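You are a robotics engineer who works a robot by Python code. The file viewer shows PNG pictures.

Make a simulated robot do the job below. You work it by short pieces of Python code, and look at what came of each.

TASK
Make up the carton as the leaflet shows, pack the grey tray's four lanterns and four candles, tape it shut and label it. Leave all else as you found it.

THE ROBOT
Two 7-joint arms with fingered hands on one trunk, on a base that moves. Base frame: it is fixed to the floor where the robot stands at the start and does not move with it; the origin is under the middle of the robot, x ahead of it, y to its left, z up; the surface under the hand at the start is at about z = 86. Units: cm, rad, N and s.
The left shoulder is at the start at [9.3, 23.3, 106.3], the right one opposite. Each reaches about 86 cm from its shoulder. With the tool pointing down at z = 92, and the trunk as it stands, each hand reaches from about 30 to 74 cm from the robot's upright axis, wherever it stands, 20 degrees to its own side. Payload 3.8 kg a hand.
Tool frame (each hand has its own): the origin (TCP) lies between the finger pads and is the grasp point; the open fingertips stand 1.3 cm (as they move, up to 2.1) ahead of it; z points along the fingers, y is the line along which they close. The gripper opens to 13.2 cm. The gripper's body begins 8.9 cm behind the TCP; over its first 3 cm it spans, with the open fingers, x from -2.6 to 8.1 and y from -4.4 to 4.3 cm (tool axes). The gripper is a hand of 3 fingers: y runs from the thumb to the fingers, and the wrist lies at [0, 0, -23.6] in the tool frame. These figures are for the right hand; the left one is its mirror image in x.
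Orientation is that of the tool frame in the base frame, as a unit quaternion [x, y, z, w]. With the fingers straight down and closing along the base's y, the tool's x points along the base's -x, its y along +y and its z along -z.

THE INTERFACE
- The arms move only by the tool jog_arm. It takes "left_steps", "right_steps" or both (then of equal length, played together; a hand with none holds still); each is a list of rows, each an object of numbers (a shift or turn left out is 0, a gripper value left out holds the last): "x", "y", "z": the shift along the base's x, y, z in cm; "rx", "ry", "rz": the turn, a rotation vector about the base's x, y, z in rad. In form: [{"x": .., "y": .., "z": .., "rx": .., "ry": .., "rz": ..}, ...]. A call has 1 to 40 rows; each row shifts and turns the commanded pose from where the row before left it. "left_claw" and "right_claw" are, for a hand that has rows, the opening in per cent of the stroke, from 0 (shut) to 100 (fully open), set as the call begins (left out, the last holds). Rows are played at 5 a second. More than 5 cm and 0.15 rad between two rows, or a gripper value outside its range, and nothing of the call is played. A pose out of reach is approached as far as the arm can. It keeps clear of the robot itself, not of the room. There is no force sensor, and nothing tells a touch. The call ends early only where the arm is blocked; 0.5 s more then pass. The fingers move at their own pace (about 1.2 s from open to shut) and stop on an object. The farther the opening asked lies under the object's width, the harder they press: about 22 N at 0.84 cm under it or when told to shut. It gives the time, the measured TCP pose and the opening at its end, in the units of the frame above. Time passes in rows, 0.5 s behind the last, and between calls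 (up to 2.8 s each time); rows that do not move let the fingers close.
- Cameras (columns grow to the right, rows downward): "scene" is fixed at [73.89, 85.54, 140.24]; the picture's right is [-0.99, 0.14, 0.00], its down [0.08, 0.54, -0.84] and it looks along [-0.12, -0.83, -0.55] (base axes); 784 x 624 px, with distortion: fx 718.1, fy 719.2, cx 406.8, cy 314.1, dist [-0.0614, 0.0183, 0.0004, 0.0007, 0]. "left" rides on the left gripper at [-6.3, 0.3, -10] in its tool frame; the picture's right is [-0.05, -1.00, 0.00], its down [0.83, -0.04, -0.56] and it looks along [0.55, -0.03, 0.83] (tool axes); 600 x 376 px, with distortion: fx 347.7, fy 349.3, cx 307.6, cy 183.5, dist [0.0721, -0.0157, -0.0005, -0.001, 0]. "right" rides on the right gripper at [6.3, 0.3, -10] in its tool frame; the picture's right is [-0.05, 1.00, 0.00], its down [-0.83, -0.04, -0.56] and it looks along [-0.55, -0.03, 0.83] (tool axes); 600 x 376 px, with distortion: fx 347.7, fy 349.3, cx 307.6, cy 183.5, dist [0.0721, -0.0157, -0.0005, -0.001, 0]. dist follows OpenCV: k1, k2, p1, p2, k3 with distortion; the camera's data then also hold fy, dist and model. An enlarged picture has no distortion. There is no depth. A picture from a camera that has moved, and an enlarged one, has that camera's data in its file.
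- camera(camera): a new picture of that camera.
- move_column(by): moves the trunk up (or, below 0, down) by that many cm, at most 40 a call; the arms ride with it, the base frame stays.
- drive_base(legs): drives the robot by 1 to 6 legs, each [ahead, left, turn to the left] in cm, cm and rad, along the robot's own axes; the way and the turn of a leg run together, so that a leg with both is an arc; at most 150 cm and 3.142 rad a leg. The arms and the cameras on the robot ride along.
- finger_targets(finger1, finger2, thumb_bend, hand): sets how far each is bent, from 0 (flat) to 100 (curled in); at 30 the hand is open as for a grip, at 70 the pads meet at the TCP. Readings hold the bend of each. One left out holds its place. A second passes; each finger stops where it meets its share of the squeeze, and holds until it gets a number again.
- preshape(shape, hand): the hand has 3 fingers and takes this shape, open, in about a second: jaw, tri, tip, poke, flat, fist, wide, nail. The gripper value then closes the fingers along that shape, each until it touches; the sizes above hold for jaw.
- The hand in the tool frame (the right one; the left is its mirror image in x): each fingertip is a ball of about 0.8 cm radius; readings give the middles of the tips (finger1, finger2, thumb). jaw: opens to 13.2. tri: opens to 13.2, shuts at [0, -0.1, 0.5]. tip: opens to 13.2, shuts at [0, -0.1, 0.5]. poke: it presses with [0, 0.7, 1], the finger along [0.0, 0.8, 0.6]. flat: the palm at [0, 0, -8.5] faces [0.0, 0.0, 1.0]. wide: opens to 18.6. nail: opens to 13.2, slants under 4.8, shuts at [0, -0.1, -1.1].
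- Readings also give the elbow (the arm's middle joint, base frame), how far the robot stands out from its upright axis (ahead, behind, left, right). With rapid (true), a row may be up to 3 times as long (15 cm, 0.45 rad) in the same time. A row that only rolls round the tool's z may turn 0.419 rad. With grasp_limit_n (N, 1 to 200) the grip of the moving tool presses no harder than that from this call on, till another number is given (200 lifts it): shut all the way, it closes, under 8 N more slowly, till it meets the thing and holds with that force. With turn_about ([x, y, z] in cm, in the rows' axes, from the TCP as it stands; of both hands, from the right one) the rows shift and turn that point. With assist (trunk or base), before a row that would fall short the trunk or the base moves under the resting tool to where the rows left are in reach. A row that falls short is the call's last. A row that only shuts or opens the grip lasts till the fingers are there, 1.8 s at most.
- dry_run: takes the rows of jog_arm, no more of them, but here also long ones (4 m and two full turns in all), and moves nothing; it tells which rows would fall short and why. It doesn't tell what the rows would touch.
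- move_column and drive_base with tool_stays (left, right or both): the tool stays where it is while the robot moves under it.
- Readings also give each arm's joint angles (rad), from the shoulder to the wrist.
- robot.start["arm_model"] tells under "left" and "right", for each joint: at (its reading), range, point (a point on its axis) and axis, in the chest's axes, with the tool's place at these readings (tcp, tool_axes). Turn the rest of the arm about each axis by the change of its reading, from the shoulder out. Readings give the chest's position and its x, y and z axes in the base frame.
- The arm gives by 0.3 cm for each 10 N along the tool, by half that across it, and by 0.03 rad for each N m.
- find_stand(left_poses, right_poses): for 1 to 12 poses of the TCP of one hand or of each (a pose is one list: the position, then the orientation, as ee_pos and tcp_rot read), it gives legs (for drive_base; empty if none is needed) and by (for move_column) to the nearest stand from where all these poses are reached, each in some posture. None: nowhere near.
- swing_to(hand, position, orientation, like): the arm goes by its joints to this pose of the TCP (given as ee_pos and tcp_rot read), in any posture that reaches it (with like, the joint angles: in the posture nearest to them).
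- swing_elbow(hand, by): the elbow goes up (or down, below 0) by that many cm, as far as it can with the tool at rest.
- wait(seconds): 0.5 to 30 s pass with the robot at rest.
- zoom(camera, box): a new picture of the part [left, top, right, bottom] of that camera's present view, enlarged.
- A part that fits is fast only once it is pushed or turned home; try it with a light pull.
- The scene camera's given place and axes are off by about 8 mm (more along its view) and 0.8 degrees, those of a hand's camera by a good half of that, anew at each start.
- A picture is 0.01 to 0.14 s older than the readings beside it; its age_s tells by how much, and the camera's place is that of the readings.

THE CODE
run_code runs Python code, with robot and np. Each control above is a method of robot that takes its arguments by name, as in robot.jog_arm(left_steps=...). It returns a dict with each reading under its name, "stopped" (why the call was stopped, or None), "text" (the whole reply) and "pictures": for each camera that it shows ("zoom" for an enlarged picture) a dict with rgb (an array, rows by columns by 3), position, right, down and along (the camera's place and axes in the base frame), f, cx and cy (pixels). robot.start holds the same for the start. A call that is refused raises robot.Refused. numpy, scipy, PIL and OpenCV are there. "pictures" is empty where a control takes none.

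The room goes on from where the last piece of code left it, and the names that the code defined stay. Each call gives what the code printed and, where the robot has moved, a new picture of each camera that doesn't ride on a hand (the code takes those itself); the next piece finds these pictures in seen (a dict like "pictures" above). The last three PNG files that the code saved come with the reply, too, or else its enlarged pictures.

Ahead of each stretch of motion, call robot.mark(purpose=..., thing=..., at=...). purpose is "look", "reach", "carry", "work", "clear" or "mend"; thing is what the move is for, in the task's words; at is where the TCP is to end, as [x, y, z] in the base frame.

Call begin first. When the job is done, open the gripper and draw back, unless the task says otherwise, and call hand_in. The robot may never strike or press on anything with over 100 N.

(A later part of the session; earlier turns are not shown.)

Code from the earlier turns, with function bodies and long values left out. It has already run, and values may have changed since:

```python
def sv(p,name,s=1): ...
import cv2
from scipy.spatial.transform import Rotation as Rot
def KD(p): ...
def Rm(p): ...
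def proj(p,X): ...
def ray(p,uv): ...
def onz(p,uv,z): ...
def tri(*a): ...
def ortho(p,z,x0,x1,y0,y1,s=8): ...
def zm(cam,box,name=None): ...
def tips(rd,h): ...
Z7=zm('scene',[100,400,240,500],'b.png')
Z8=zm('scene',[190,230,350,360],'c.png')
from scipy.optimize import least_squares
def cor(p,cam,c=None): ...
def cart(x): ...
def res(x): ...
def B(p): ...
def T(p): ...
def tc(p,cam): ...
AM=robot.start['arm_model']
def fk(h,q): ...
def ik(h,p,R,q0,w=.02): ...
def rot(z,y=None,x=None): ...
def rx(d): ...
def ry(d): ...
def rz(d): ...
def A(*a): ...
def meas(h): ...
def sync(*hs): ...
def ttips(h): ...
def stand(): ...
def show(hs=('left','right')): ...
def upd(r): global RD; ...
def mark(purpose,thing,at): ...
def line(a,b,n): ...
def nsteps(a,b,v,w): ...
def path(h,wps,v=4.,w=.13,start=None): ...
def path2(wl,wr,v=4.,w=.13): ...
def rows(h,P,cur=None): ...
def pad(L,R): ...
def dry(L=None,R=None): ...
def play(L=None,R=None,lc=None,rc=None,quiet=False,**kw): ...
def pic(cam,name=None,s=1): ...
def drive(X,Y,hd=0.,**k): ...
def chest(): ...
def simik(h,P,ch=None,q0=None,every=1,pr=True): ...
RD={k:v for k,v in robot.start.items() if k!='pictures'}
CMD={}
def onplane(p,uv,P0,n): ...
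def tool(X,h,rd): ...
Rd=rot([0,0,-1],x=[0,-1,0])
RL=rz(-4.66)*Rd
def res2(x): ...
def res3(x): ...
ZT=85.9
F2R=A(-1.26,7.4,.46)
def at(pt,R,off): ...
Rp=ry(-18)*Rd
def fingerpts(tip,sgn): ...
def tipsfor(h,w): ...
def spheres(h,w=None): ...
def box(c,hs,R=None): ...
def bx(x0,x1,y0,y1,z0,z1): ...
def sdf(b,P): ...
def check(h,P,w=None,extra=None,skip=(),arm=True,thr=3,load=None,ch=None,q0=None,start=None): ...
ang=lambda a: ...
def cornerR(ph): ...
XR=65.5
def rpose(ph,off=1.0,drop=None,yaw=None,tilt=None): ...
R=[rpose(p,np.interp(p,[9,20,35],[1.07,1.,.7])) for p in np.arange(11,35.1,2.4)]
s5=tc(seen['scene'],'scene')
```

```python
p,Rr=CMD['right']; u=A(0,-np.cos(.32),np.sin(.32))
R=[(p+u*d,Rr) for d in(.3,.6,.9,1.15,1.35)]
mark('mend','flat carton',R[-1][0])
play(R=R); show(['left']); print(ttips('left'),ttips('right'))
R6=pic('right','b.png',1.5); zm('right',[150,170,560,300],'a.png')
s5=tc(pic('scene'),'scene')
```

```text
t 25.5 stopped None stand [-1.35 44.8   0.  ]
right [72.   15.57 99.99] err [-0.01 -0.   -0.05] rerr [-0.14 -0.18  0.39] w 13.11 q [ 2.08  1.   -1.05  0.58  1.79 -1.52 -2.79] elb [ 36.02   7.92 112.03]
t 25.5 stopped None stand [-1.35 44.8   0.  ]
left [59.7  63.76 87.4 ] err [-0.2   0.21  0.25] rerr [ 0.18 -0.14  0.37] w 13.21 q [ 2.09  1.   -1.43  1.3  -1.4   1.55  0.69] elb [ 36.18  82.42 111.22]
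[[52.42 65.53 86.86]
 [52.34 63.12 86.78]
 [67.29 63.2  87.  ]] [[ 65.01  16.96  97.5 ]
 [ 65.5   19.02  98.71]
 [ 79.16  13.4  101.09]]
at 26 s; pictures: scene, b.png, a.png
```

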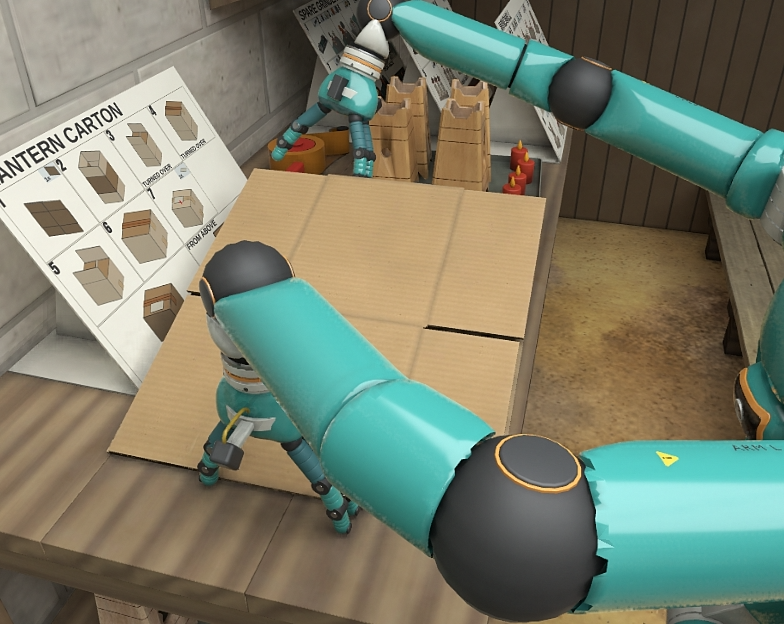

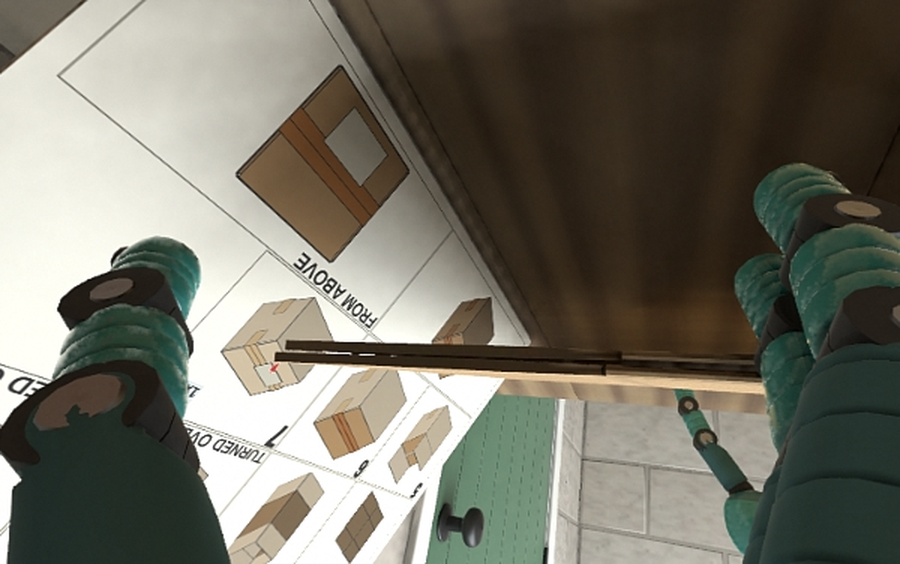

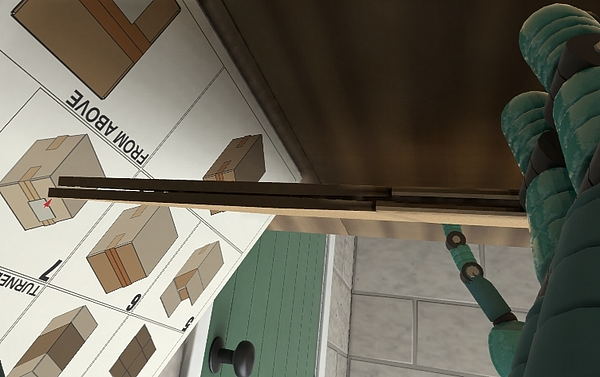

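```python
Za=zm('scene',[95,270,245,470],'a.png'); Zb=zm('scene',[180,155,340,310],'b.png'); Zc=zm('right',[290,215,480,290],'c.png')
```

```text
at 26 s; pictures: a.png, b.png, c.png
```

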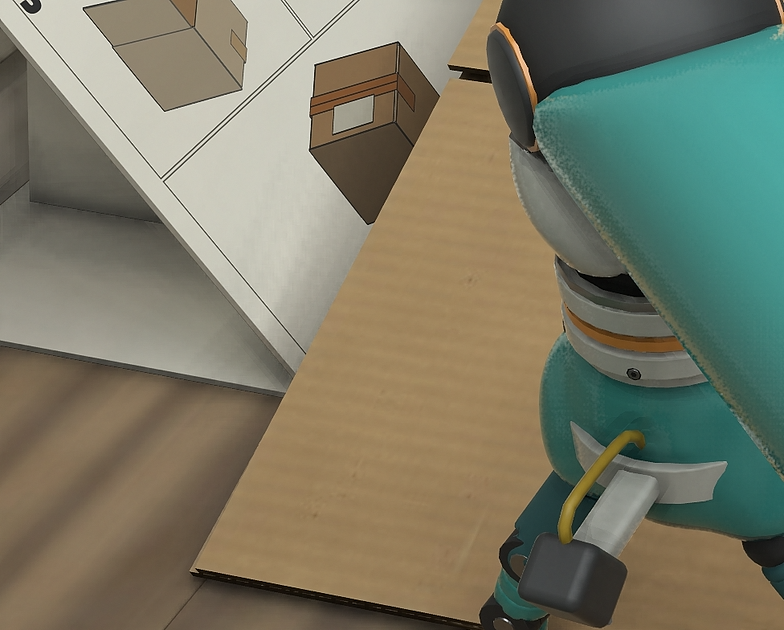

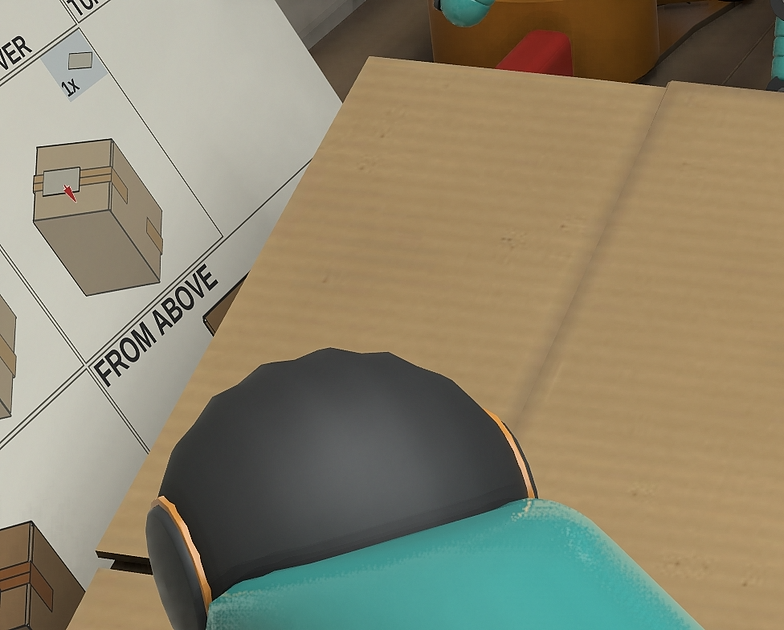

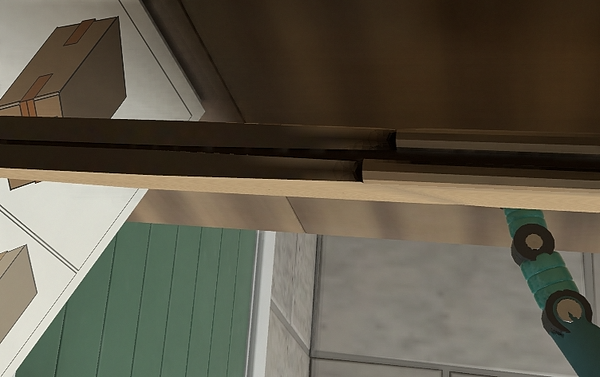

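```python
za,zb=tc(Za,'scene'),tc(Zb,'scene')
def sl(a,b): return np.degrees(np.arctan2(b[2]-a[2],a[1]-b[1]))
for X in(80.,80.5,81):
    c0=onplane(za,(195,568),[X-.4,0,0],A(1,0,0)); c1=onplane(za,(451,79),[X-.4,0,0],A(1,0,0)); d0=onplane(zb,(97,551),[X,0,0],A(1,0,0)); d1=onplane(zb,(369,57),[X,0,0],A(1,0,0))
    print(c0,c1,d0,d1,sl(c0,c1),sl(d0,d1))
z7,z8=tc(Z7,'scene'),tc(Z8,'scene'); X=80.35
c0=onplane(z7,(70,290),[X-.4,0,0],A(1,0,0)); c1=onplane(z8,(72,477),[X-.4,0,0],A(1,0,0)); d0=onplane(z8,(70,462),[X,0,0],A(1,0,0)); d1=onplane(z8,(413,64),[X,0,0],A(1,0,0))
print(c0,c1,d0,d1,sl(c0,c1),sl(d0,d1))
print(tri((zb,(369,57)),(tc(R6,'right'),A(274,361)/1.5)),tri((zb,(668,82)),(tc(Zc,'right'),(362,182))))
```

```text
[79.6  62.86 87.07] [79.6  42.92 94.31] [80.   42.29 94.51] [ 80.    20.51 101.74] 19.951012109016965 18.370384309207417
[80.1  62.35 86.45] [80.1  42.17 93.77] [80.5  41.54 93.98] [ 80.5   19.51 101.3 ] 19.951012109016972 18.37038430920742
[80.6  61.83 85.83] [80.6  41.42 93.24] [81.   40.79 93.46] [ 81.    18.52 100.85] 19.95101210901699 18.370384309207427
[79.95 61.75 86.7 ] [79.95 40.22 87.47] [80.35 39.57 87.46] [80.35 15.91 87.42] 2.0567688068987784 -0.0847149680550538
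(array([ 80.6 ,  19.29, 101.16]), [0.04, 0.04]) (array([ 69.43,  18.99, 101.26]), [0.12, 0.12])
at 26 s; pictures: none, as the robot has not moved
```

```python
p,Rr=CMD['right']; pl,_=CMD['left']
cont=A(64.7,18.9,100.85); off=Rr.inv().apply(cont-p); Lh=A(62.3,86.3); rad=np.hypot(cont[1]-Lh[0],cont[2]-Lh[1])-.3; b0=np.arctan2(cont[2]-Lh[1],Lh[0]-cont[1]); print(off,rad,np.degrees(b0))
L=[];R=[]
for t in np.r_[0,np.linspace(0,1,13)[1:]]:
    s_=np.interp(t,[0,.8,1],[0,1,1]); s_=s_*s_*(3-2*s_); sh=A(-4.3,5,0)*s_; b=b0+(np.radians(4.5)-b0)*t
    L.append((pl+sh+A(0,0,.15*min(1,t*5)),RL)); R.append(at(A(cont[0],Lh[0]-rad*np.cos(b),Lh[1]+rad*np.sin(b))+sh,rx(-12*t)*Rr,off))
check('right',R); print(R[-1][0]+R[-1][1].apply(RD['right_fingertips']))
```

```text
[-1.86  7.69 -1.63] 45.47403740112947 18.53390516582951
right 13 rows; ik err 0.00 q [ 1.89  1.18 -1.15  1.23  1.65 -1.3  -2.41] {'table': (0.31, 12, 0), 'printer': (2.06, 12, 33), 'label': (2.89, 12, 33)}
[[60.72 19.45 87.06]
 [61.23 21.7  87.81]
 [74.86 16.59 91.27]]
at 26 s; pictures: none, as the robot has not moved
```

```python
mark('carry','flat carton',R[-1][0])
play(L,R); print(ttips('left'),ttips('right'))
R6=pic('right','b.png',1.5); L6=pic('left','a.png',1.5)
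```

```text
t 28.6 stopped None stand [-1.35 44.8   0.  ]
left [55.54 68.67 87.49] err [-0.06  0.12  0.19] rerr [ 0.21 -0.3   0.37] w 13.2 q [ 2.04  1.2  -1.42  1.55 -1.4   1.52  0.72] elb [ 32.55  87.69 111.77]
right [67.78 18.33 89.5 ] err [ 0.06 -0.22 -0.26] rerr [-0.05 -0.12  0.78] w 13.08 q [ 1.84  1.17 -1.11  1.23  1.63 -1.31 -2.43] elb [ 33.13   2.14 107.76]
[[48.27 70.44 86.93]
 [48.06 68.05 86.94]
 [63.05 68.07 87.09]] [[60.78 19.13 86.78]
 [61.08 21.39 87.58]
 [74.95 16.47 91.03]]
at 29 s; pictures: scene, b.png, a.png
```

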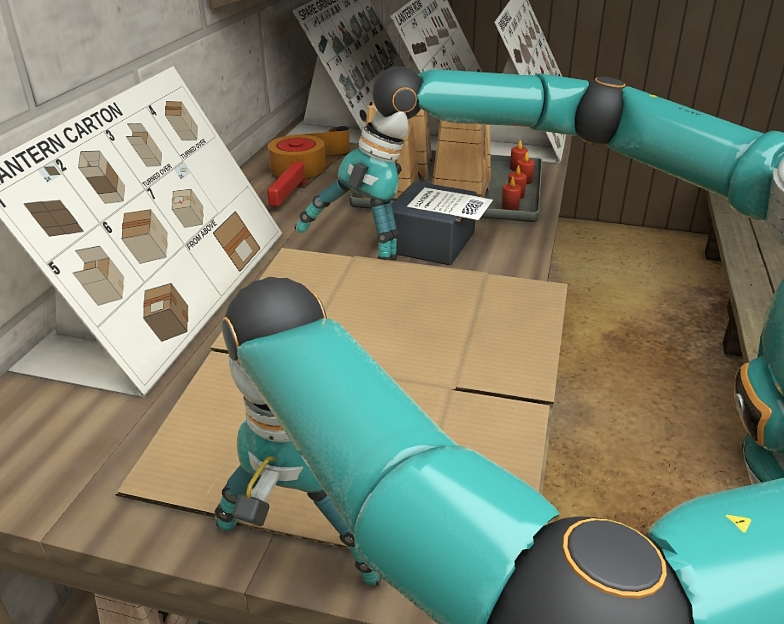

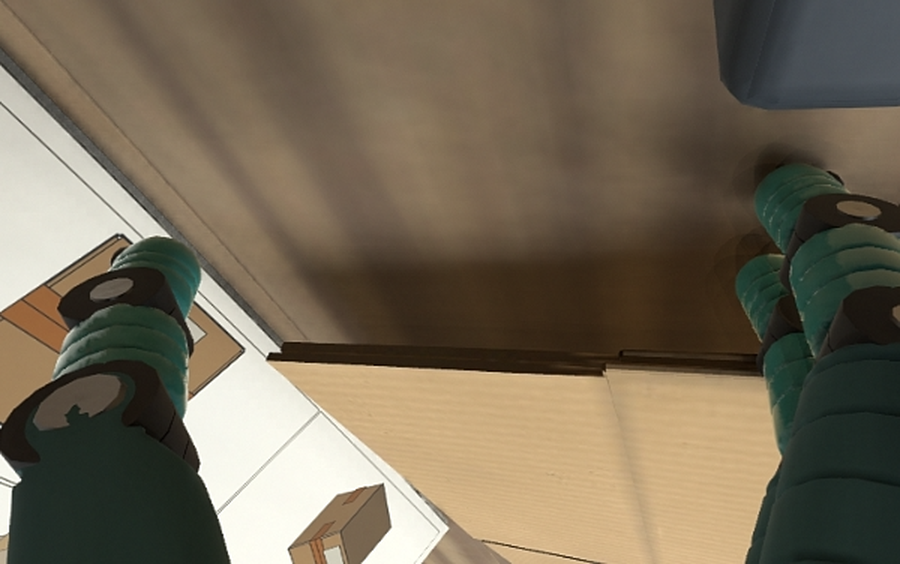

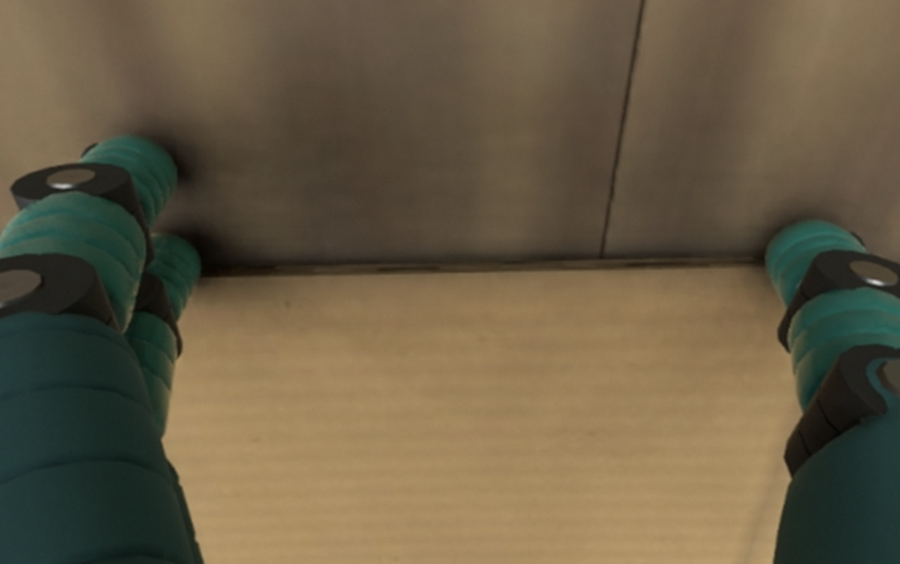

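```python
p,Rr=CMD['right']; pl,_=CMD['left']
R=[(p+A(0,-.5,0),Rr),(p+A(0,-1,0),Rr),(p+A(0,-1.6,0.1),Rr),(p+A(0,-2,.6),Rr),(p+A(-.3,-2,3),Rr)]
L=[(pl,RL),(pl,RL),(pl+A(0,.2,0),RL),(pl+A(0,.6,.6),RL),(pl+A(0,.8,3),RL)]
Rr2=ry(-25)*Rr
R+=path('right',[([60,22,101],Rr2)],start=R[-1]); L+=line(L[-1],(A(53,66,98),ry(-20)*rz(-20)*RL),len(R)-len(L))
check('right',R);check('left',L)
mark('clear','flat carton',R[-1][0])
play(L,R)
mark('reach','carton flap',[51,32,113])
r=upd(robot.move_column(by=12.8)); sync(); show(); print(chest(), RD['trunk travel left (down, up)'])
```

```text
right 9 rows; ik err 0.00 q [ 1.9   1.54 -1.07  1.98  1.35 -1.09 -1.93] {'table': (0.31, 1, 0), 'printer': (1.74, 3, 5), 'label': (2.9, 0, 33)}
left 9 rows; ik err 0.00 q [ 2.27  1.37 -1.42  1.93 -1.51  1.46  0.64] {'table': (0.02, 0, 0)}
t 31.1 stopped None stand [-1.34 44.8   0.  ]
left [52.98 66.02 97.96] err [-0.02  0.02 -0.04] rerr [ 0.22  0.12 -0.06] w 13.21 q [ 2.19  1.36 -1.3   1.93 -1.53  1.51  0.65] elb [ 28.75  90.6  116.33]
right [ 60.3   21.85 100.84] err [ 0.3  -0.15 -0.16] rerr [-0.26  0.16  0.08] w 13.15 q [ 1.86  1.53 -1.02  1.97  1.35 -1.1  -1.95] elb [ 25.    -5.35 112.03]
t 33.1 stopped None stand [-1.34 44.8   0.  ]
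left [ 53.2   65.98 110.06] err [0. 0. 0.] rerr [0. 0. 0.] w 13.21 q [ 1.61  1.08 -1.05  1.66 -1.68  1.59  0.49] elb [ 25.98  87.89 125.02]
right [ 60.33  21.99 112.97] err [0. 0. 0.] rerr [0. 0. 0.] w 13.15 q [ 1.35  1.18 -0.81  1.71  1.25 -1.19 -2.12] elb [ 23.19  -2.15 120.94]
(array([ -3.62,  45.03, 118.42]), array([[ 0.99, -0.  ,  0.12],
       [ 0.  ,  1.  ,  0.  ],
       [-0.12,  0.  ,  0.99]])) [-48.2, 0.0]
at 33 s; pictures: scene
```

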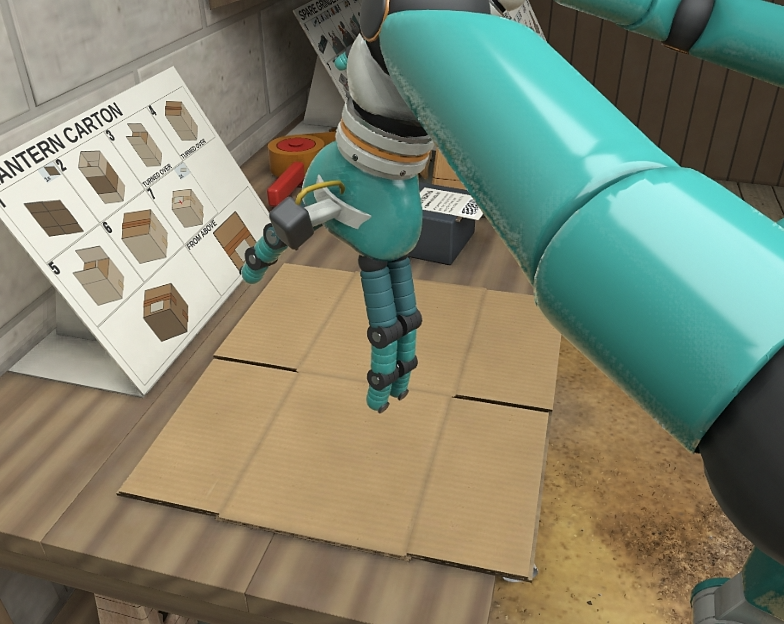

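```python
lib3=r'''
CA,CB,CH,CF,CT=24.2,22.2,19.4,11.06,.33   # long, short wall, wall height, flap, board
def walls(th):
    """carton frame: origin = mid of hinge Mb, x along the tube, y along wall A towards L, z up from A. returns per wall: start, direction, length, outward normal"""
    a=np.radians(th); e=A(0,-np.cos(a),np.sin(a)); n=A(0,-np.sin(a),-np.cos(a)); y=A(0,1,0)
    return {'A':(A(0,0,0),y,CA,A(0,0,-1)),'B':(A(0,0,0),e,CB,n),'C':(y*CA,e,CB,-n),'D':(e*CB,y,CA,A(0,0,1))}
def cquads(th,fl=None,out=CT):
    """outer faces; fl[(wall,'n'|'f')] = fold angle in degrees, + is inward"""
    fl=fl or {}; Q={}; x=A(1,0,0)
    for k,(s,d,l,n) in walls(th).items():
        h=CH/2-(.41 if k in'BC' else 0); s=s+n*out
        Q[k]=np.array([s-x*h,s+d*l-x*h,s+d*l+x*h,s+x*h])
        for e,sg in(('n',-1),('f',1)):
            a=np.radians(fl.get((k,e),0)); f=x*sg*np.cos(a)-n*np.sin(a); s1=s+d*.32+x*sg*h; s2=s+d*(l-.32)+x*sg*h
            Q[k+e]=np.array([s1,s2,s2+f*CF,s1+f*CF])
    return Q
def overlay(p,polys,name=None,col=(255,0,0),s=1):
    im=np.ascontiguousarray(p['rgb']).copy()
    if s!=1: im=cv2.resize(im,None,fx=s,fy=s,interpolation=cv2.INTER_CUBIC)
    for q in polys:
        for i in range(len(q)):
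            uv=proj(p,np.linspace(q[i],q[(i+1)%len(q)],12)); uv=uv[uv[:,0]>-5e3]
            if len(uv)>1: cv2.polylines(im,[(((uv+.5)*s-.5)*16).astype(np.int32)],False,col,1,cv2.LINE_AA,4)
    if name: sv(im,name)
    return im
def qbox(q,t=.33):
    u=q[1]-q[0];v=q[3]-q[0];lu,lv=np.linalg.norm(u),np.linalg.norm(v);u=u/lu;v=v/lv
    return (q.mean(0),A(lu/2,lv/2,t/2),Rot.from_matrix(np.c_[u,v,np.cross(u,v)]))
def swingsim(h,q1,ch=None,q0=None,n=14):
    c,Rc=ch or chest(); q0=np.array(RD[h+'_joint angles'] if q0 is None else q0); out=[]
    for t in np.linspace(0,1,n):
        p,R,_,_=fk(h,q0+(q1-q0)*t); out.append((c+Rc@p,Rot.from_matrix(Rc@R)))
    return out
def sols(h,pz,ch=None,n=12,seed=0):
    c,Rc=ch or chest(); lo,hi=np.array(AM[h]['range']).T; g=np.random.default_rng(seed); out=[]
    for i in range(n):
        q0=np.array([1.,.9,-.8,1.6,0,0,0])+g.normal(size=7)*[.4,.4,.5,.3,1.5,1,1.5]
        q,e=ik(h,Rc.T@(pz[0]-c),Rc.T@pz[1].as_matrix(),q0,w=.005)
        if e<.05: out.append(q); print(q,'elb',c+Rc@fk(h,q)[2][3])
    return out
'''
open('lib3.py','w').write(lib3); exec(lib3)
s7=tc(seen['scene'],'scene')
def fit(f,x0,obs,prior=None):
    def r(x):
        Q=f(x); o=[]
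        for p,k,i,uv in obs: o+=list((proj(p,Q[k][i])[0]-uv)*np.linalg.norm(Q[k][i]-p['position'])/p['f']/.15)
        return np.array(o+(list(prior(x)) if prior else []))
    s=least_squares(r,x0,loss='soft_l1'); print('fit',s.x,'res',np.round(s.fun,1)); return s.x
def flat(x,fl=None): return {k:rz(x[2]).apply(v)+A(x[0],x[1],ZT+CT+.04) for k,v in cquads(x[3],fl).items()}
xc=fit(flat,[55,43,0,2],[(s7,'Df',3,(283,263)),(s7,'Df',2,(215,357)),(s7,'Af',2,(117,493)),(s7,'Dn',2,(551,410)),(s7,'An',2,(532,580)),(s7,'Dn',1,(457,395)),(s7,'Df',1,(297,369))])
overlay(s7,flat(xc).values(),'a.png',s=1.6); print(flat(xc)['Dn'],flat(xc)['An'])
```

```text
fit [55.51 43.01  0.51  1.26] res [ 1.1  1.4 -1.1 -0.9  0.4  0.6  0.4 -0.2 -0.2 -0.2 -1.4 -0.3  0.2  0.4]
[[46.01 21.05 87.09]
 [45.8  44.61 87.09]
 [34.74 44.52 87.09]
 [34.95 20.96 87.09]] [[45.81 43.25 85.94]
 [45.6  66.81 85.94]
 [34.54 66.71 85.94]
 [34.75 43.15 85.94]]
at 33 s; pictures: a.png
```

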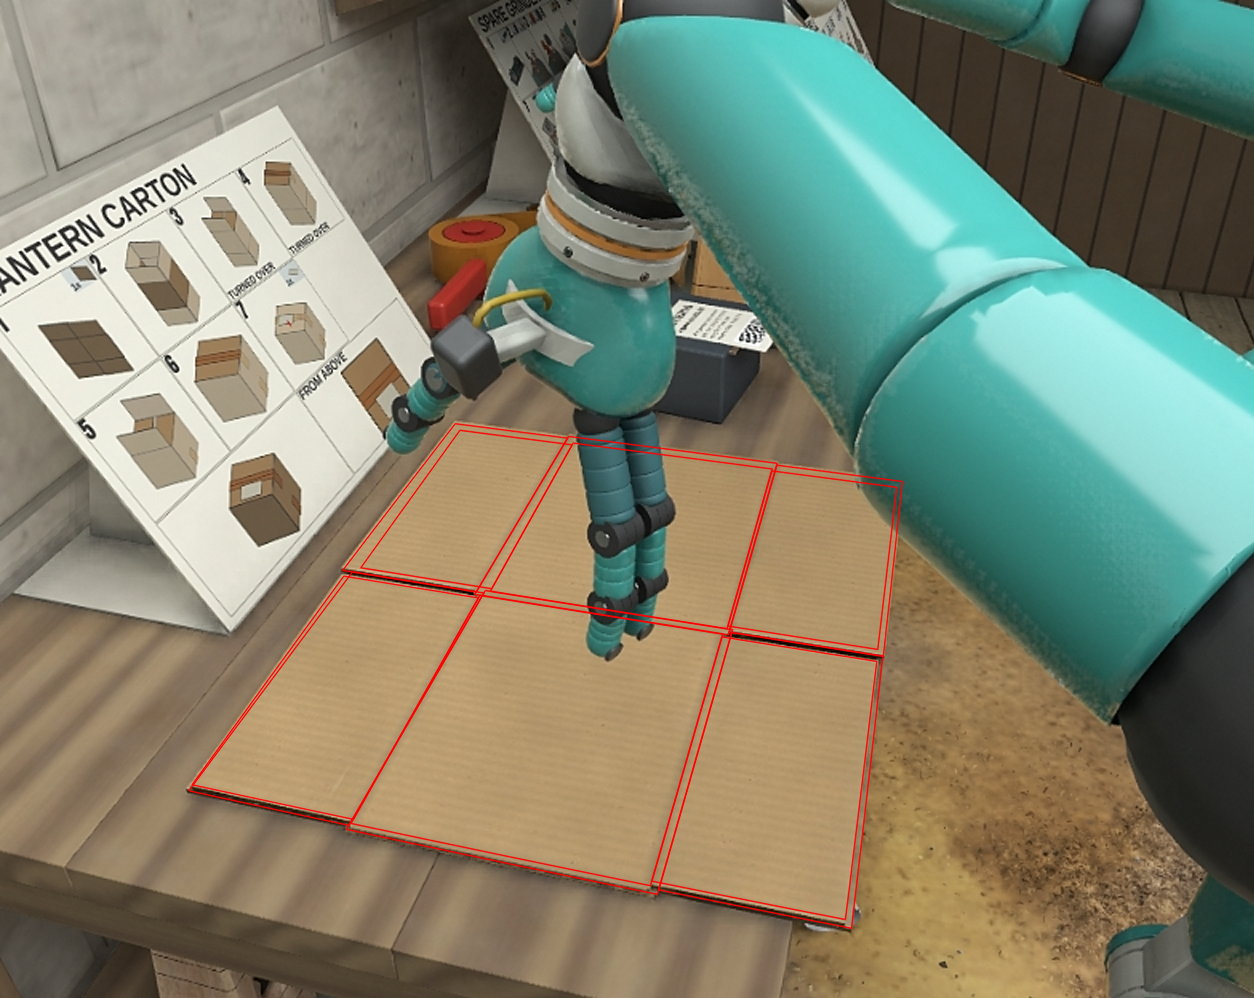

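```python
c0,Rc0=chest()
def chat(X,Y,hd=0.):
    s=stand(); Rz=rz(np.degrees(hd-s[2])).as_matrix(); c,Rc=chest()
    return (A(X,Y,0)+Rz@(c-A(s[0],s[1],0)),Rz@Rc)
ch=chat(-10,55); d=A(-10,55,0)-A(*stand()[:2],0)
def Rr_(pitch,yaw=25): return ry(pitch)*rz(yaw)*ry(-90)*Rd
P=path('right',[([31,38.5,90],Rr_(12))],start=(CMD['right'][0]+d,CMD['right'][1]),v=5,w=.15)
for a in np.arange(10,101,15): P.append((A(45.8-7.5*np.cos(np.radians(a)),np.interp(a,[10,80],[38,31]),87+7.5*np.sin(np.radians(a))),Rr_(12+a*.68)))
p1=P[-1][0]
for ph in np.arange(15,126,15): P.append((p1+A(0,22.2*(1-np.cos(np.radians(ph))),22.2*np.sin(np.radians(ph))),P[-1][1]))
simik('right',P,ch)
def Rl_(pitch,roll=0,yaw=0): return rz(yaw)*ry(pitch)*rx(roll)*rot([1,0,0],y=[0,1,0])
print('left'); sols('left',(A(48,60,88),Rl_(20)),ch,8); print(); sols('left',(A(44,39,89.5),Rl_(18,-20,-10)),ch,8);
```

```text
0 [ 48.71  33.09 109.69] e 0.00 [ 1.27  1.28 -0.89  1.92  1.11 -1.02 -1.98] elb [ 11.58   5.74 120.53]
1 [ 45.76  33.99 106.41] e 0.00 [ 1.15  1.34 -0.92  2.1   0.87 -0.91 -1.83] elb [  9.29   4.11 119.28]
2 [ 42.81  34.89 103.13] e 0.00 [ 0.97  1.35 -0.9   2.24  0.57 -0.86 -1.71] elb [  7.31   3.03 116.57]
3 [39.86 35.79 99.84] e 0.00 [ 0.75  1.31 -0.84  2.33  0.26 -0.84 -1.65] elb [  5.     2.45 112.51]
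4 [36.9  36.7  96.56] e 0.00 [ 0.51  1.23 -0.78  2.36 -0.04 -0.8  -1.66] elb [  1.7    2.49 107.59]
5 [33.95 37.6  93.28] e 0.00 [ 0.3   1.13 -0.75  2.35 -0.34 -0.7  -1.67] elb [ -2.55   3.22 103.08]
6 [31.  38.5 90. ] e 0.00 [ 0.11  1.01 -0.72  2.29 -0.68 -0.56 -1.62] elb [-7.42  4.74 99.33]
7 [38.41 38.   88.3 ] e 0.00 [ 0.41  1.06 -0.85  2.1  -0.38 -0.54 -1.62] elb [  0.36   4.88 101.79]
8 [39.   36.5  90.17] e 0.00 [ 0.64  1.24 -0.98  2.16 -0.01 -0.57 -1.64] elb [  3.77   2.94 108.71]
9 [40.05 35.   91.82] e 0.00 [ 0.92  1.36 -1.17  2.13  0.42 -0.52 -1.74] elb [  6.26   2.61 115.2 ]
10 [41.5  33.5  93.14] e 0.00 [ 1.23  1.41 -1.4   2.03  0.98 -0.46 -2.04] elb [  8.24   3.47 120.34]
11 [43.23 32.   94.05] e 0.00 [ 1.26  1.36 -1.31  1.85  1.54 -0.63 -2.49] elb [  9.61   4.33 120.41]
12 [45.15 31.   94.47] e 0.00 [ 1.18  1.23 -1.07  1.61  1.72 -0.96 -2.67] elb [ 11.98   6.1  117.36]
13 [47.1  31.   94.39] e 0.00 [ 1.2   1.05 -0.94  1.31  1.74 -1.26 -2.75] elb [ 15.64   9.87 114.91]
14 [ 47.1   31.76 100.13] e 0.00 [ 1.27  1.06 -0.87  1.33  1.74 -1.37 -2.68] elb [ 16.17  10.14 116.94]
15 [ 47.1   33.97 105.49] e 0.00 [ 1.39  1.05 -0.89  1.33  1.78 -1.44 -2.61] elb [ 17.21  11.23 119.76]
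16 [ 47.1   37.5  110.08] e 0.00 [ 1.52  1.02 -0.95  1.31  1.82 -1.46 -2.53] elb [ 18.51  13.21 122.74]
17 [ 47.1   42.1  113.61] e 0.00 [ 1.65  0.95 -1.02  1.27  1.85 -1.47 -2.45] elb [ 19.92  16.09 125.37]
18 [ 47.1   47.45 115.83] e 0.00 [ 1.75  0.85 -1.07  1.21  1.86 -1.46 -2.38] elb [ 21.26  19.77 127.33]
19 [ 47.1   53.2  116.59] e 0.00 [ 1.83  0.72 -1.11  1.14  1.86 -1.44 -2.32] elb [ 22.39  24.03 128.41]
20 [ 47.1   58.95 115.83] e 0.00 [ 1.86  0.58 -1.13  1.05  1.83 -1.41 -2.28] elb [ 23.2   28.61 128.38]
21 [ 47.1   64.3  113.61] e 0.00 [ 1.87  0.44 -1.14  0.94  1.78 -1.37 -2.26] elb [ 23.57  33.16 127.34]
left
[ 0.45  0.01 -0.48  1.68 -0.61 -0.96  2.34] elb [ 2.54 77.1  88.25]
[ 1.61  0.47 -2.03  1.7   0.13 -1.37 -2.41] elb [ 24.08  81.46 116.84]
[ 0.47  0.05 -0.52  1.68  2.55  0.98 -0.75] elb [ 3.31 78.21 88.5 ]
[ 1.61  0.47 -2.02  1.7   0.13 -1.37 -2.42] elb [ 24.05  81.65 116.64]
[ 0.44 -0.   -0.47  1.67 -0.61 -0.95  2.33] elb [ 2.36 76.84 88.21]
[ 0.45  0.01 -0.49  1.68 -0.6  -0.96  2.35] elb [ 2.67 77.29 88.29]
[ 0.45  0.01 -0.49  1.68 -0.6  -0.96  2.34] elb [ 2.62 77.23 88.28]

[ 0.63 -0.27 -0.73  1.33 -0.81 -0.98  2.92] elb [ 5.08 67.18 91.96]
[ 1.6   0.03 -1.85  1.35  0.17 -1.35 -2.27] elb [ 21.66  68.14 112.84]
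[ 0.76 -0.15 -0.89  1.34  2.47  1.11 -0.07] elb [ 8.96 69.65 93.29]
[ 1.59  0.03 -1.84  1.35  0.16 -1.35 -2.28] elb [ 21.66  68.3  112.58]
[ 1.6   0.03 -1.85  1.35  0.17 -1.35 -2.26] elb [ 21.66  68.1  112.91]
[ 0.64 -0.26 -0.74  1.33 -0.8  -0.99  2.93] elb [ 5.37 67.39 92.02]
[ 0.64 -0.26 -0.74  1.33 -0.8  -0.99  2.93] elb [ 5.37 67.39 92.02]
at 33 s; pictures: none, as the robot has not moved
```

```python
R0_=rot([1,0,0],y=[0,1,0]); RLa=rx(-25)*ry(42)*R0_
ch=chat(-10,53); d=A(-10,53,0)-A(*stand()[:2],0)
FL=A(1.25,4.1,1.3)
P=path('left',[at([48,64,87.5],RLa,FL),at([42,55,91],RLa,FL),at([43.3,42.8,87.1],RLa,FL),at([50,55,87.1],RLa,FL)],start=(CMD['left'][0]+d,CMD['left'][1]),v=5,w=.2)
simik('left',P,ch);
```

```text
0 [ 45.09  71.99 106.86] e 0.00 [ 1.69  1.12 -1.29  1.77 -1.73  1.34  0.49] elb [ 16.89  96.34 126.96]
1 [ 45.65  69.8  103.66] e 0.00 [ 1.69  1.1  -1.41  1.86 -1.88  1.19  0.5 ] elb [ 17.26  96.01 126.52]
2 [ 46.2   67.61 100.46] e 0.00 [ 1.65  1.06 -1.47  1.91 -2.08  1.08  0.51] elb [ 17.97  95.52 124.9 ]
3 [46.76 65.42 97.26] e 0.00 [ 1.57  1.02 -1.51  1.93 -2.31  1.    0.51] elb [ 18.73  94.94 122.4 ]
4 [47.31 63.23 94.06] e 0.00 [ 1.44  0.96 -1.47  1.91 -2.54  0.95  0.45] elb [ 19.08  94.54 118.25]
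5 [47.87 61.04 90.86] e 0.00 [ 1.22  0.87 -1.32  1.85 -2.74  0.91  0.26] elb [ 18.14  94.28 111.63]
6 [45.87 58.04 92.03] e 0.00 [ 1.25  0.82 -1.32  1.91 -2.75  1.02  0.31] elb [ 19.08  92.7  111.56]
7 [43.87 55.04 93.2 ] e 0.00 [ 1.35  0.77 -1.41  1.96 -2.75  1.1   0.43] elb [ 20.74  90.46 113.66]
8 [41.87 52.04 94.36] e 0.00 [ 1.51  0.71 -1.54  1.99 -2.72  1.15  0.59] elb [ 22.49  87.34 117.22]
9 [42.3  47.98 93.06] e 0.00 [ 1.64  0.57 -1.69  1.87 -2.7   1.11  0.74] elb [ 23.93  81.97 119.56]
10 [42.74 43.91 91.76] e 0.00 [ 1.74  0.42 -1.8   1.74 -2.66  1.05  0.86] elb [ 24.32  76.48 121.04]
11 [43.17 39.84 90.46] e 0.00 [ 1.8   0.27 -1.87  1.58 -2.6   0.99  0.92] elb [ 23.84  71.32 121.43]
12 [45.4  43.91 90.46] e 0.00 [ 1.76  0.39 -1.87  1.62 -2.65  0.94  0.88] elb [ 24.28  75.25 121.34]
13 [47.64 47.98 90.46] e 0.00 [ 1.67  0.51 -1.8   1.64 -2.69  0.9   0.76] elb [ 24.2   79.88 119.75]
14 [49.87 52.04 90.46] e 0.00 [ 1.56  0.62 -1.68  1.64 -2.71  0.86  0.6 ] elb [ 23.39  84.29 117.49]
at 33 s; pictures: none, as the robot has not moved
```

```python
mark('reach','carton flap',[51.6,30,113])
drive(-10,53,0)
CB_={k:qbox(v) for k,v in flat(xc).items() if k[0] in 'CD'}
W5=5.0; tp5=tipsfor('right',W5); FM=A(0,tp5[0][1],tp5[0][2]); print(FM)
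F2=A(*tp5[1])
Re=Rr_(12,20)
R=path('right',[at([34,37,96],Rr_(25,15),F2),at([32.2,40,86.6],Re,F2)],v=3.6)
L=path('left',[at([47.5,64,89],RLa,FL)],v=3)
L=line(CMD['left'],L[-1],len(R))
check('right',R,w=W5,extra=CB_); check('left',L,w=6.6,extra=CB_); dry(L,R)
```

```text
t 35.1 stopped None stand [-10.23  53.51   0.  ]
left [ 44.45  74.04 110.42] err [0. 0. 0.] rerr [0. 0. 0.] w 13.21 q [ 1.61  1.08 -1.05  1.66 -1.68  1.59  0.49] elb [ 17.5   96.37 125.14]
right [ 51.4   30.03 113.27] err [0. 0. 0.] rerr [0. 0. 0.] w 13.15 q [ 1.35  1.18 -0.81  1.71  1.25 -1.19 -2.12] elb [ 14.43   6.06 121.09]
[0.   3.3  1.25]
right 10 rows; ik err 0.00 q [ 0.11  0.84 -0.7   2.28 -0.57 -0.68 -1.87] {'Dn': (0.79, 9, 0)}
left 10 rows; ik err 0.00 q [ 1.24  0.9  -1.3   1.89 -2.71  0.94  0.26] {'table': (2.28, 9, 8), 'C': (1.35, 9, 8), 'Cn': (1.81, 9, 8)}
every row is in reach
left fingertips at the last pose, as now bent (base frame): [[70.5, 44.7, 89.6], [68.7, 44.6, 88.0], [64.5, 32.2, 95.2]]
right fingertips at the last pose, as now bent (base frame): [[43.2, 22.9, 82.5], [43.3, 25.3, 82.6], [46.1, 22.9, 97.1]]
at 35 s; pictures: scene
```

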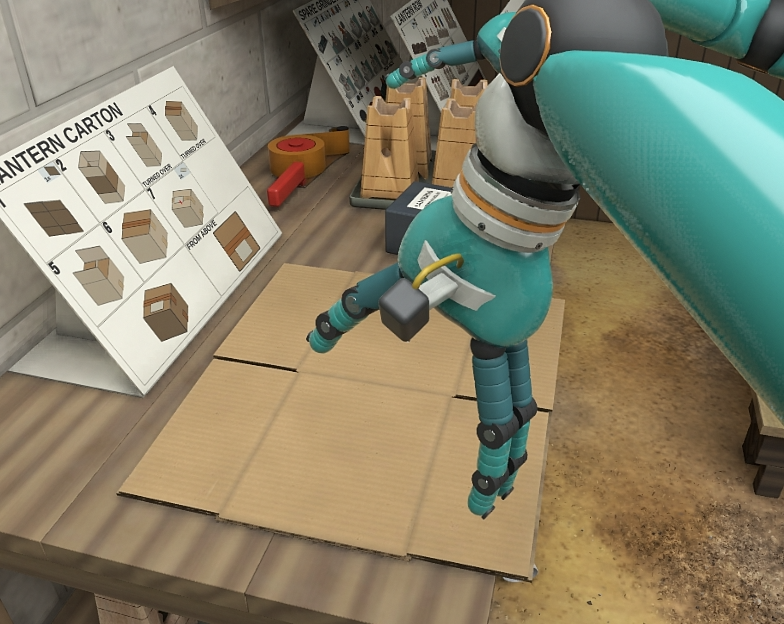

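```python
F1=A(*tp5[0])
R=path('right',[at([34,36,96],Rr_(25,15),F1),at([32.4,39,86.6],Re,F1)],v=3.3)
L=line(CMD['left'],at([47.5,64.5,89],RLa,FL),len(R))
mark('reach','carton flap',R[-1][0])
play(L,R,lc=50,rc=38); print(ttips('left'),ttips('right'),RD['left_fingertips'],RD['right_fingertips'])
R7=pic('right','b.png',1.5); L7=pic('left','a.png',1.5)
```

```text
t 40.3 stopped None stand [-10.23  53.52   0.  ]
left [47.27 61.35 92.38] err [-0.1  -0.19  0.02] rerr [ 0.12  0.15 -0.  ] w 6.66 q [ 1.25  0.91 -1.32  1.9  -2.71  0.93  0.27] elb [ 17.93  95.17 113.12]
right [31.37 39.83 90.16] err [-0.16  0.13  0.  ] rerr [ 0.08 -0.22 -0.02] w 5.08 q [-0.12  0.42 -0.39  2.29 -0.1  -0.54 -2.69] elb [-15.36  16.81  89.  ]
[[48.41 65.27 91.12]
 [46.84 64.57 89.61]
 [47.56 57.37 93.95]] [[31.55 38.84 86.75]
 [30.81 41.13 86.92]
 [32.4  40.05 93.5 ]] [[-1.14, 4.09, 0.51], [1.15, 4.09, 0.46], [-0.01, -4.27, 0.38]] [[1.23, 3.3, 0.48], [-1.18, 3.29, 0.55], [-0.1, -3.48, 0.38]]
at 40 s; pictures: scene, b.png, a.png
```

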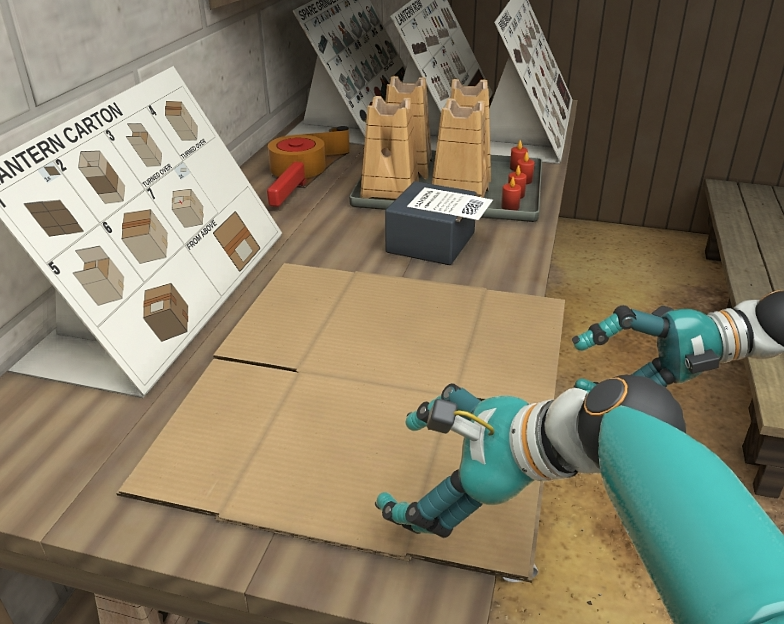

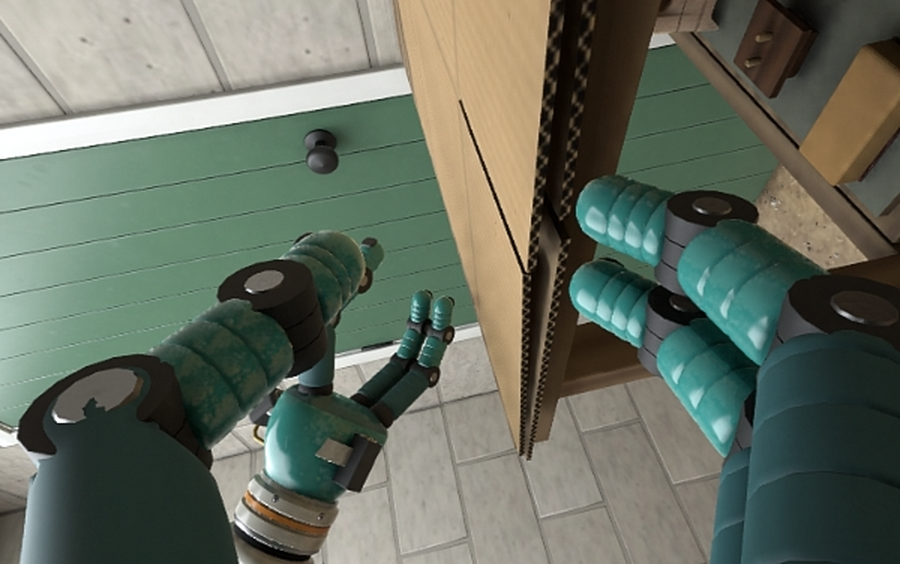

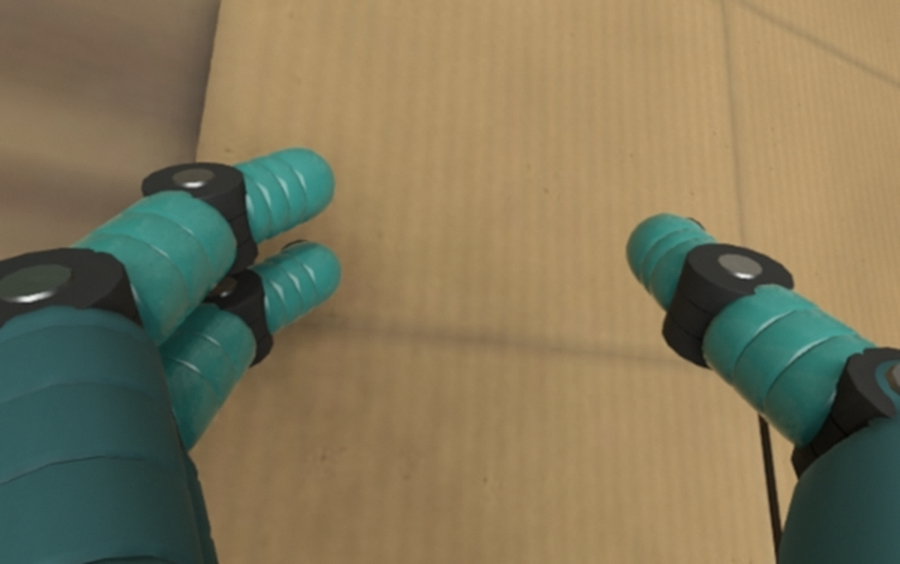

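```python
Zr=zm('right',[300,0,460,220],'a.png'); Zs=zm('scene',[500,280,630,430],'b.png')
for P_,h,xs,uvs in((R7,'right',(2.3,2.3,1.05,1.05),[(712,206),(858,306),(264,281),(92,393)]),(L7,'left',(-2.3,-2.3,-1.1,-1.1),[(193,177),(33,283),(739,266),(895,375)])):
    p,Rr=meas(h); q=tc(P_,h)
    print([Rr.inv().apply(onplane(q,A(*uv)/1.5,p+Rr.apply([xx,0,0]),Rr.apply([1,0,0]))-p) for xx,uv in zip(xs,uvs)])
overlay(tc(Zr,'right'),[v for k,v in flat(xc).items() if k[1:]=='n'],'c.png',s=2)
```

```text
[array([ 2.3 ,  4.7 , -1.06]), array([ 2.3 ,  5.4 , -4.28]), array([ 1.05, -4.4 , -1.05]), array([ 1.05, -6.16, -4.1 ])]
[array([-2.3 ,  4.98, -1.97]), array([-2.3 ,  5.43, -5.08]), array([-1.1 , -4.69, -1.87]), array([-1.1 , -5.61, -4.61])]
at 40 s; pictures: a.png, b.png, c.png
```

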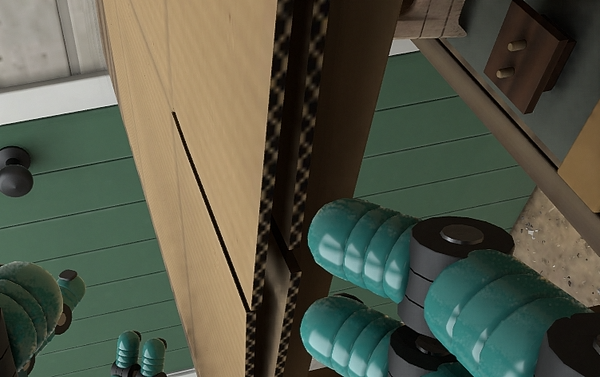

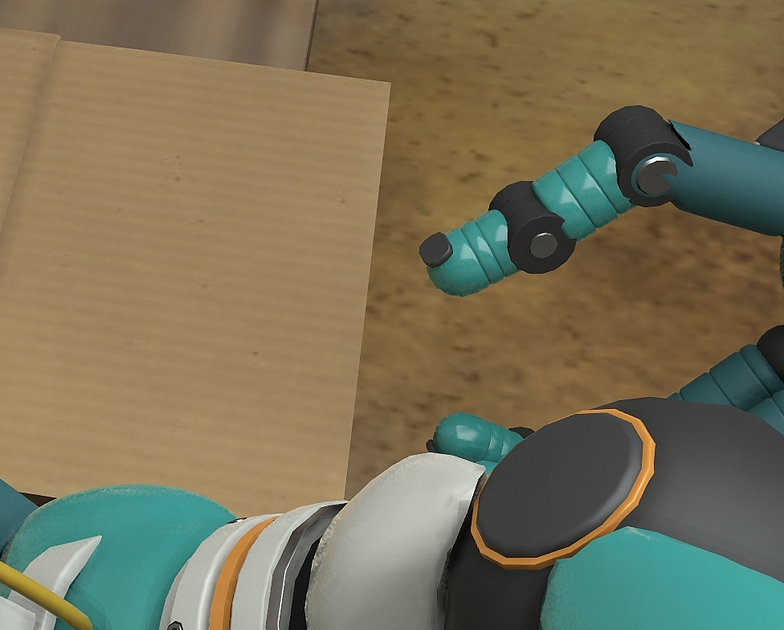

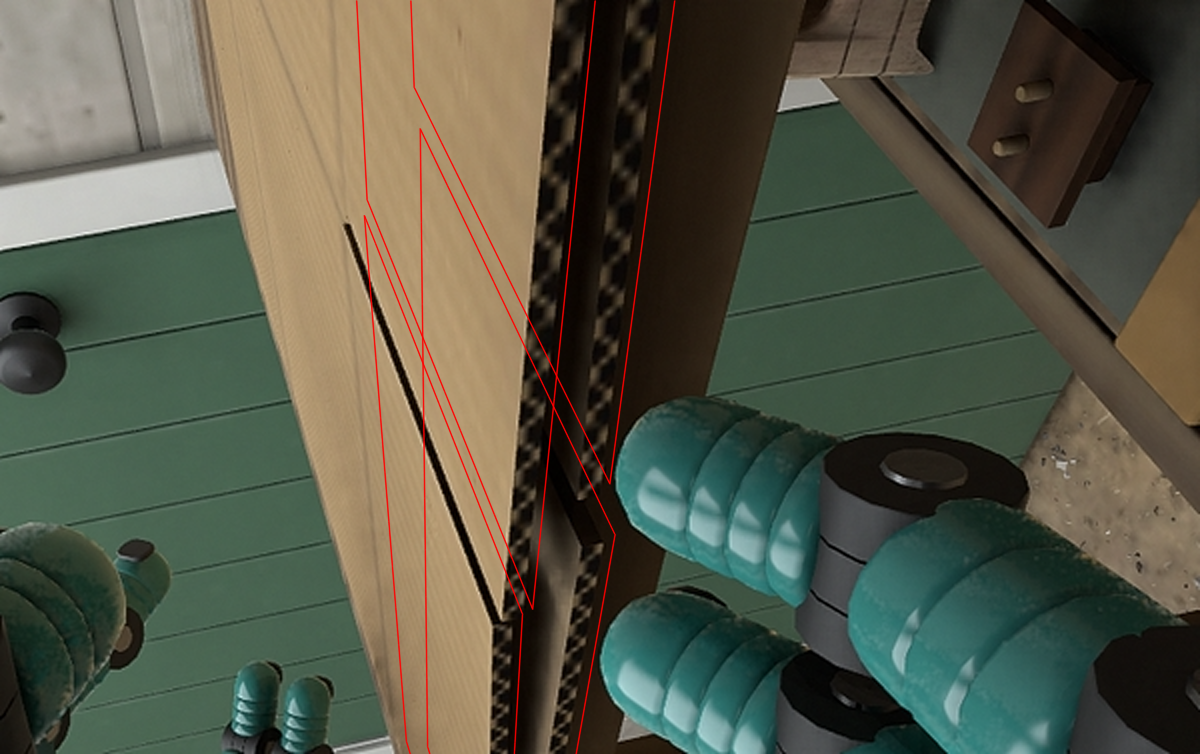

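```python
def circ(p,pts,name=None,r=.85,s=1,im=None):
    im=np.ascontiguousarray(p['rgb']).copy() if im is None else im
    if s!=1 and im.shape==p['rgb'].shape: im=cv2.resize(im,None,fx=s,fy=s,interpolation=cv2.INTER_CUBIC)
    for t in pts:
        v=t-p['position']; v/=np.linalg.norm(v); a=np.cross(v,[.1,.2,1]);a/=np.linalg.norm(a);b=np.cross(v,a)
        uv=proj(p,[t+r*(np.cos(k)*a+np.sin(k)*b) for k in np.linspace(0,6.283,30)])
        if uv.min()>-5e3: cv2.polylines(im,[(((uv+.5)*s-.5)*16).astype(np.int32)],True,(255,255,0),1,cv2.LINE_AA,4)
    if name: sv(im,name)
    return im
circ(tc(R7,'right'),list(ttips('right'))+list(ttips('left')),'a.png',s=2); circ(tc(L7,'left'),ttips('left'),'b.png',s=2); circ(tc(Zs,'scene'),ttips('right'),'c.png')
print(Zr['f'],Zr['cx'],Zr['cy'])
```

```text
607.6 175.0 313.1
at 40 s; pictures: a.png, b.png, c.png
```

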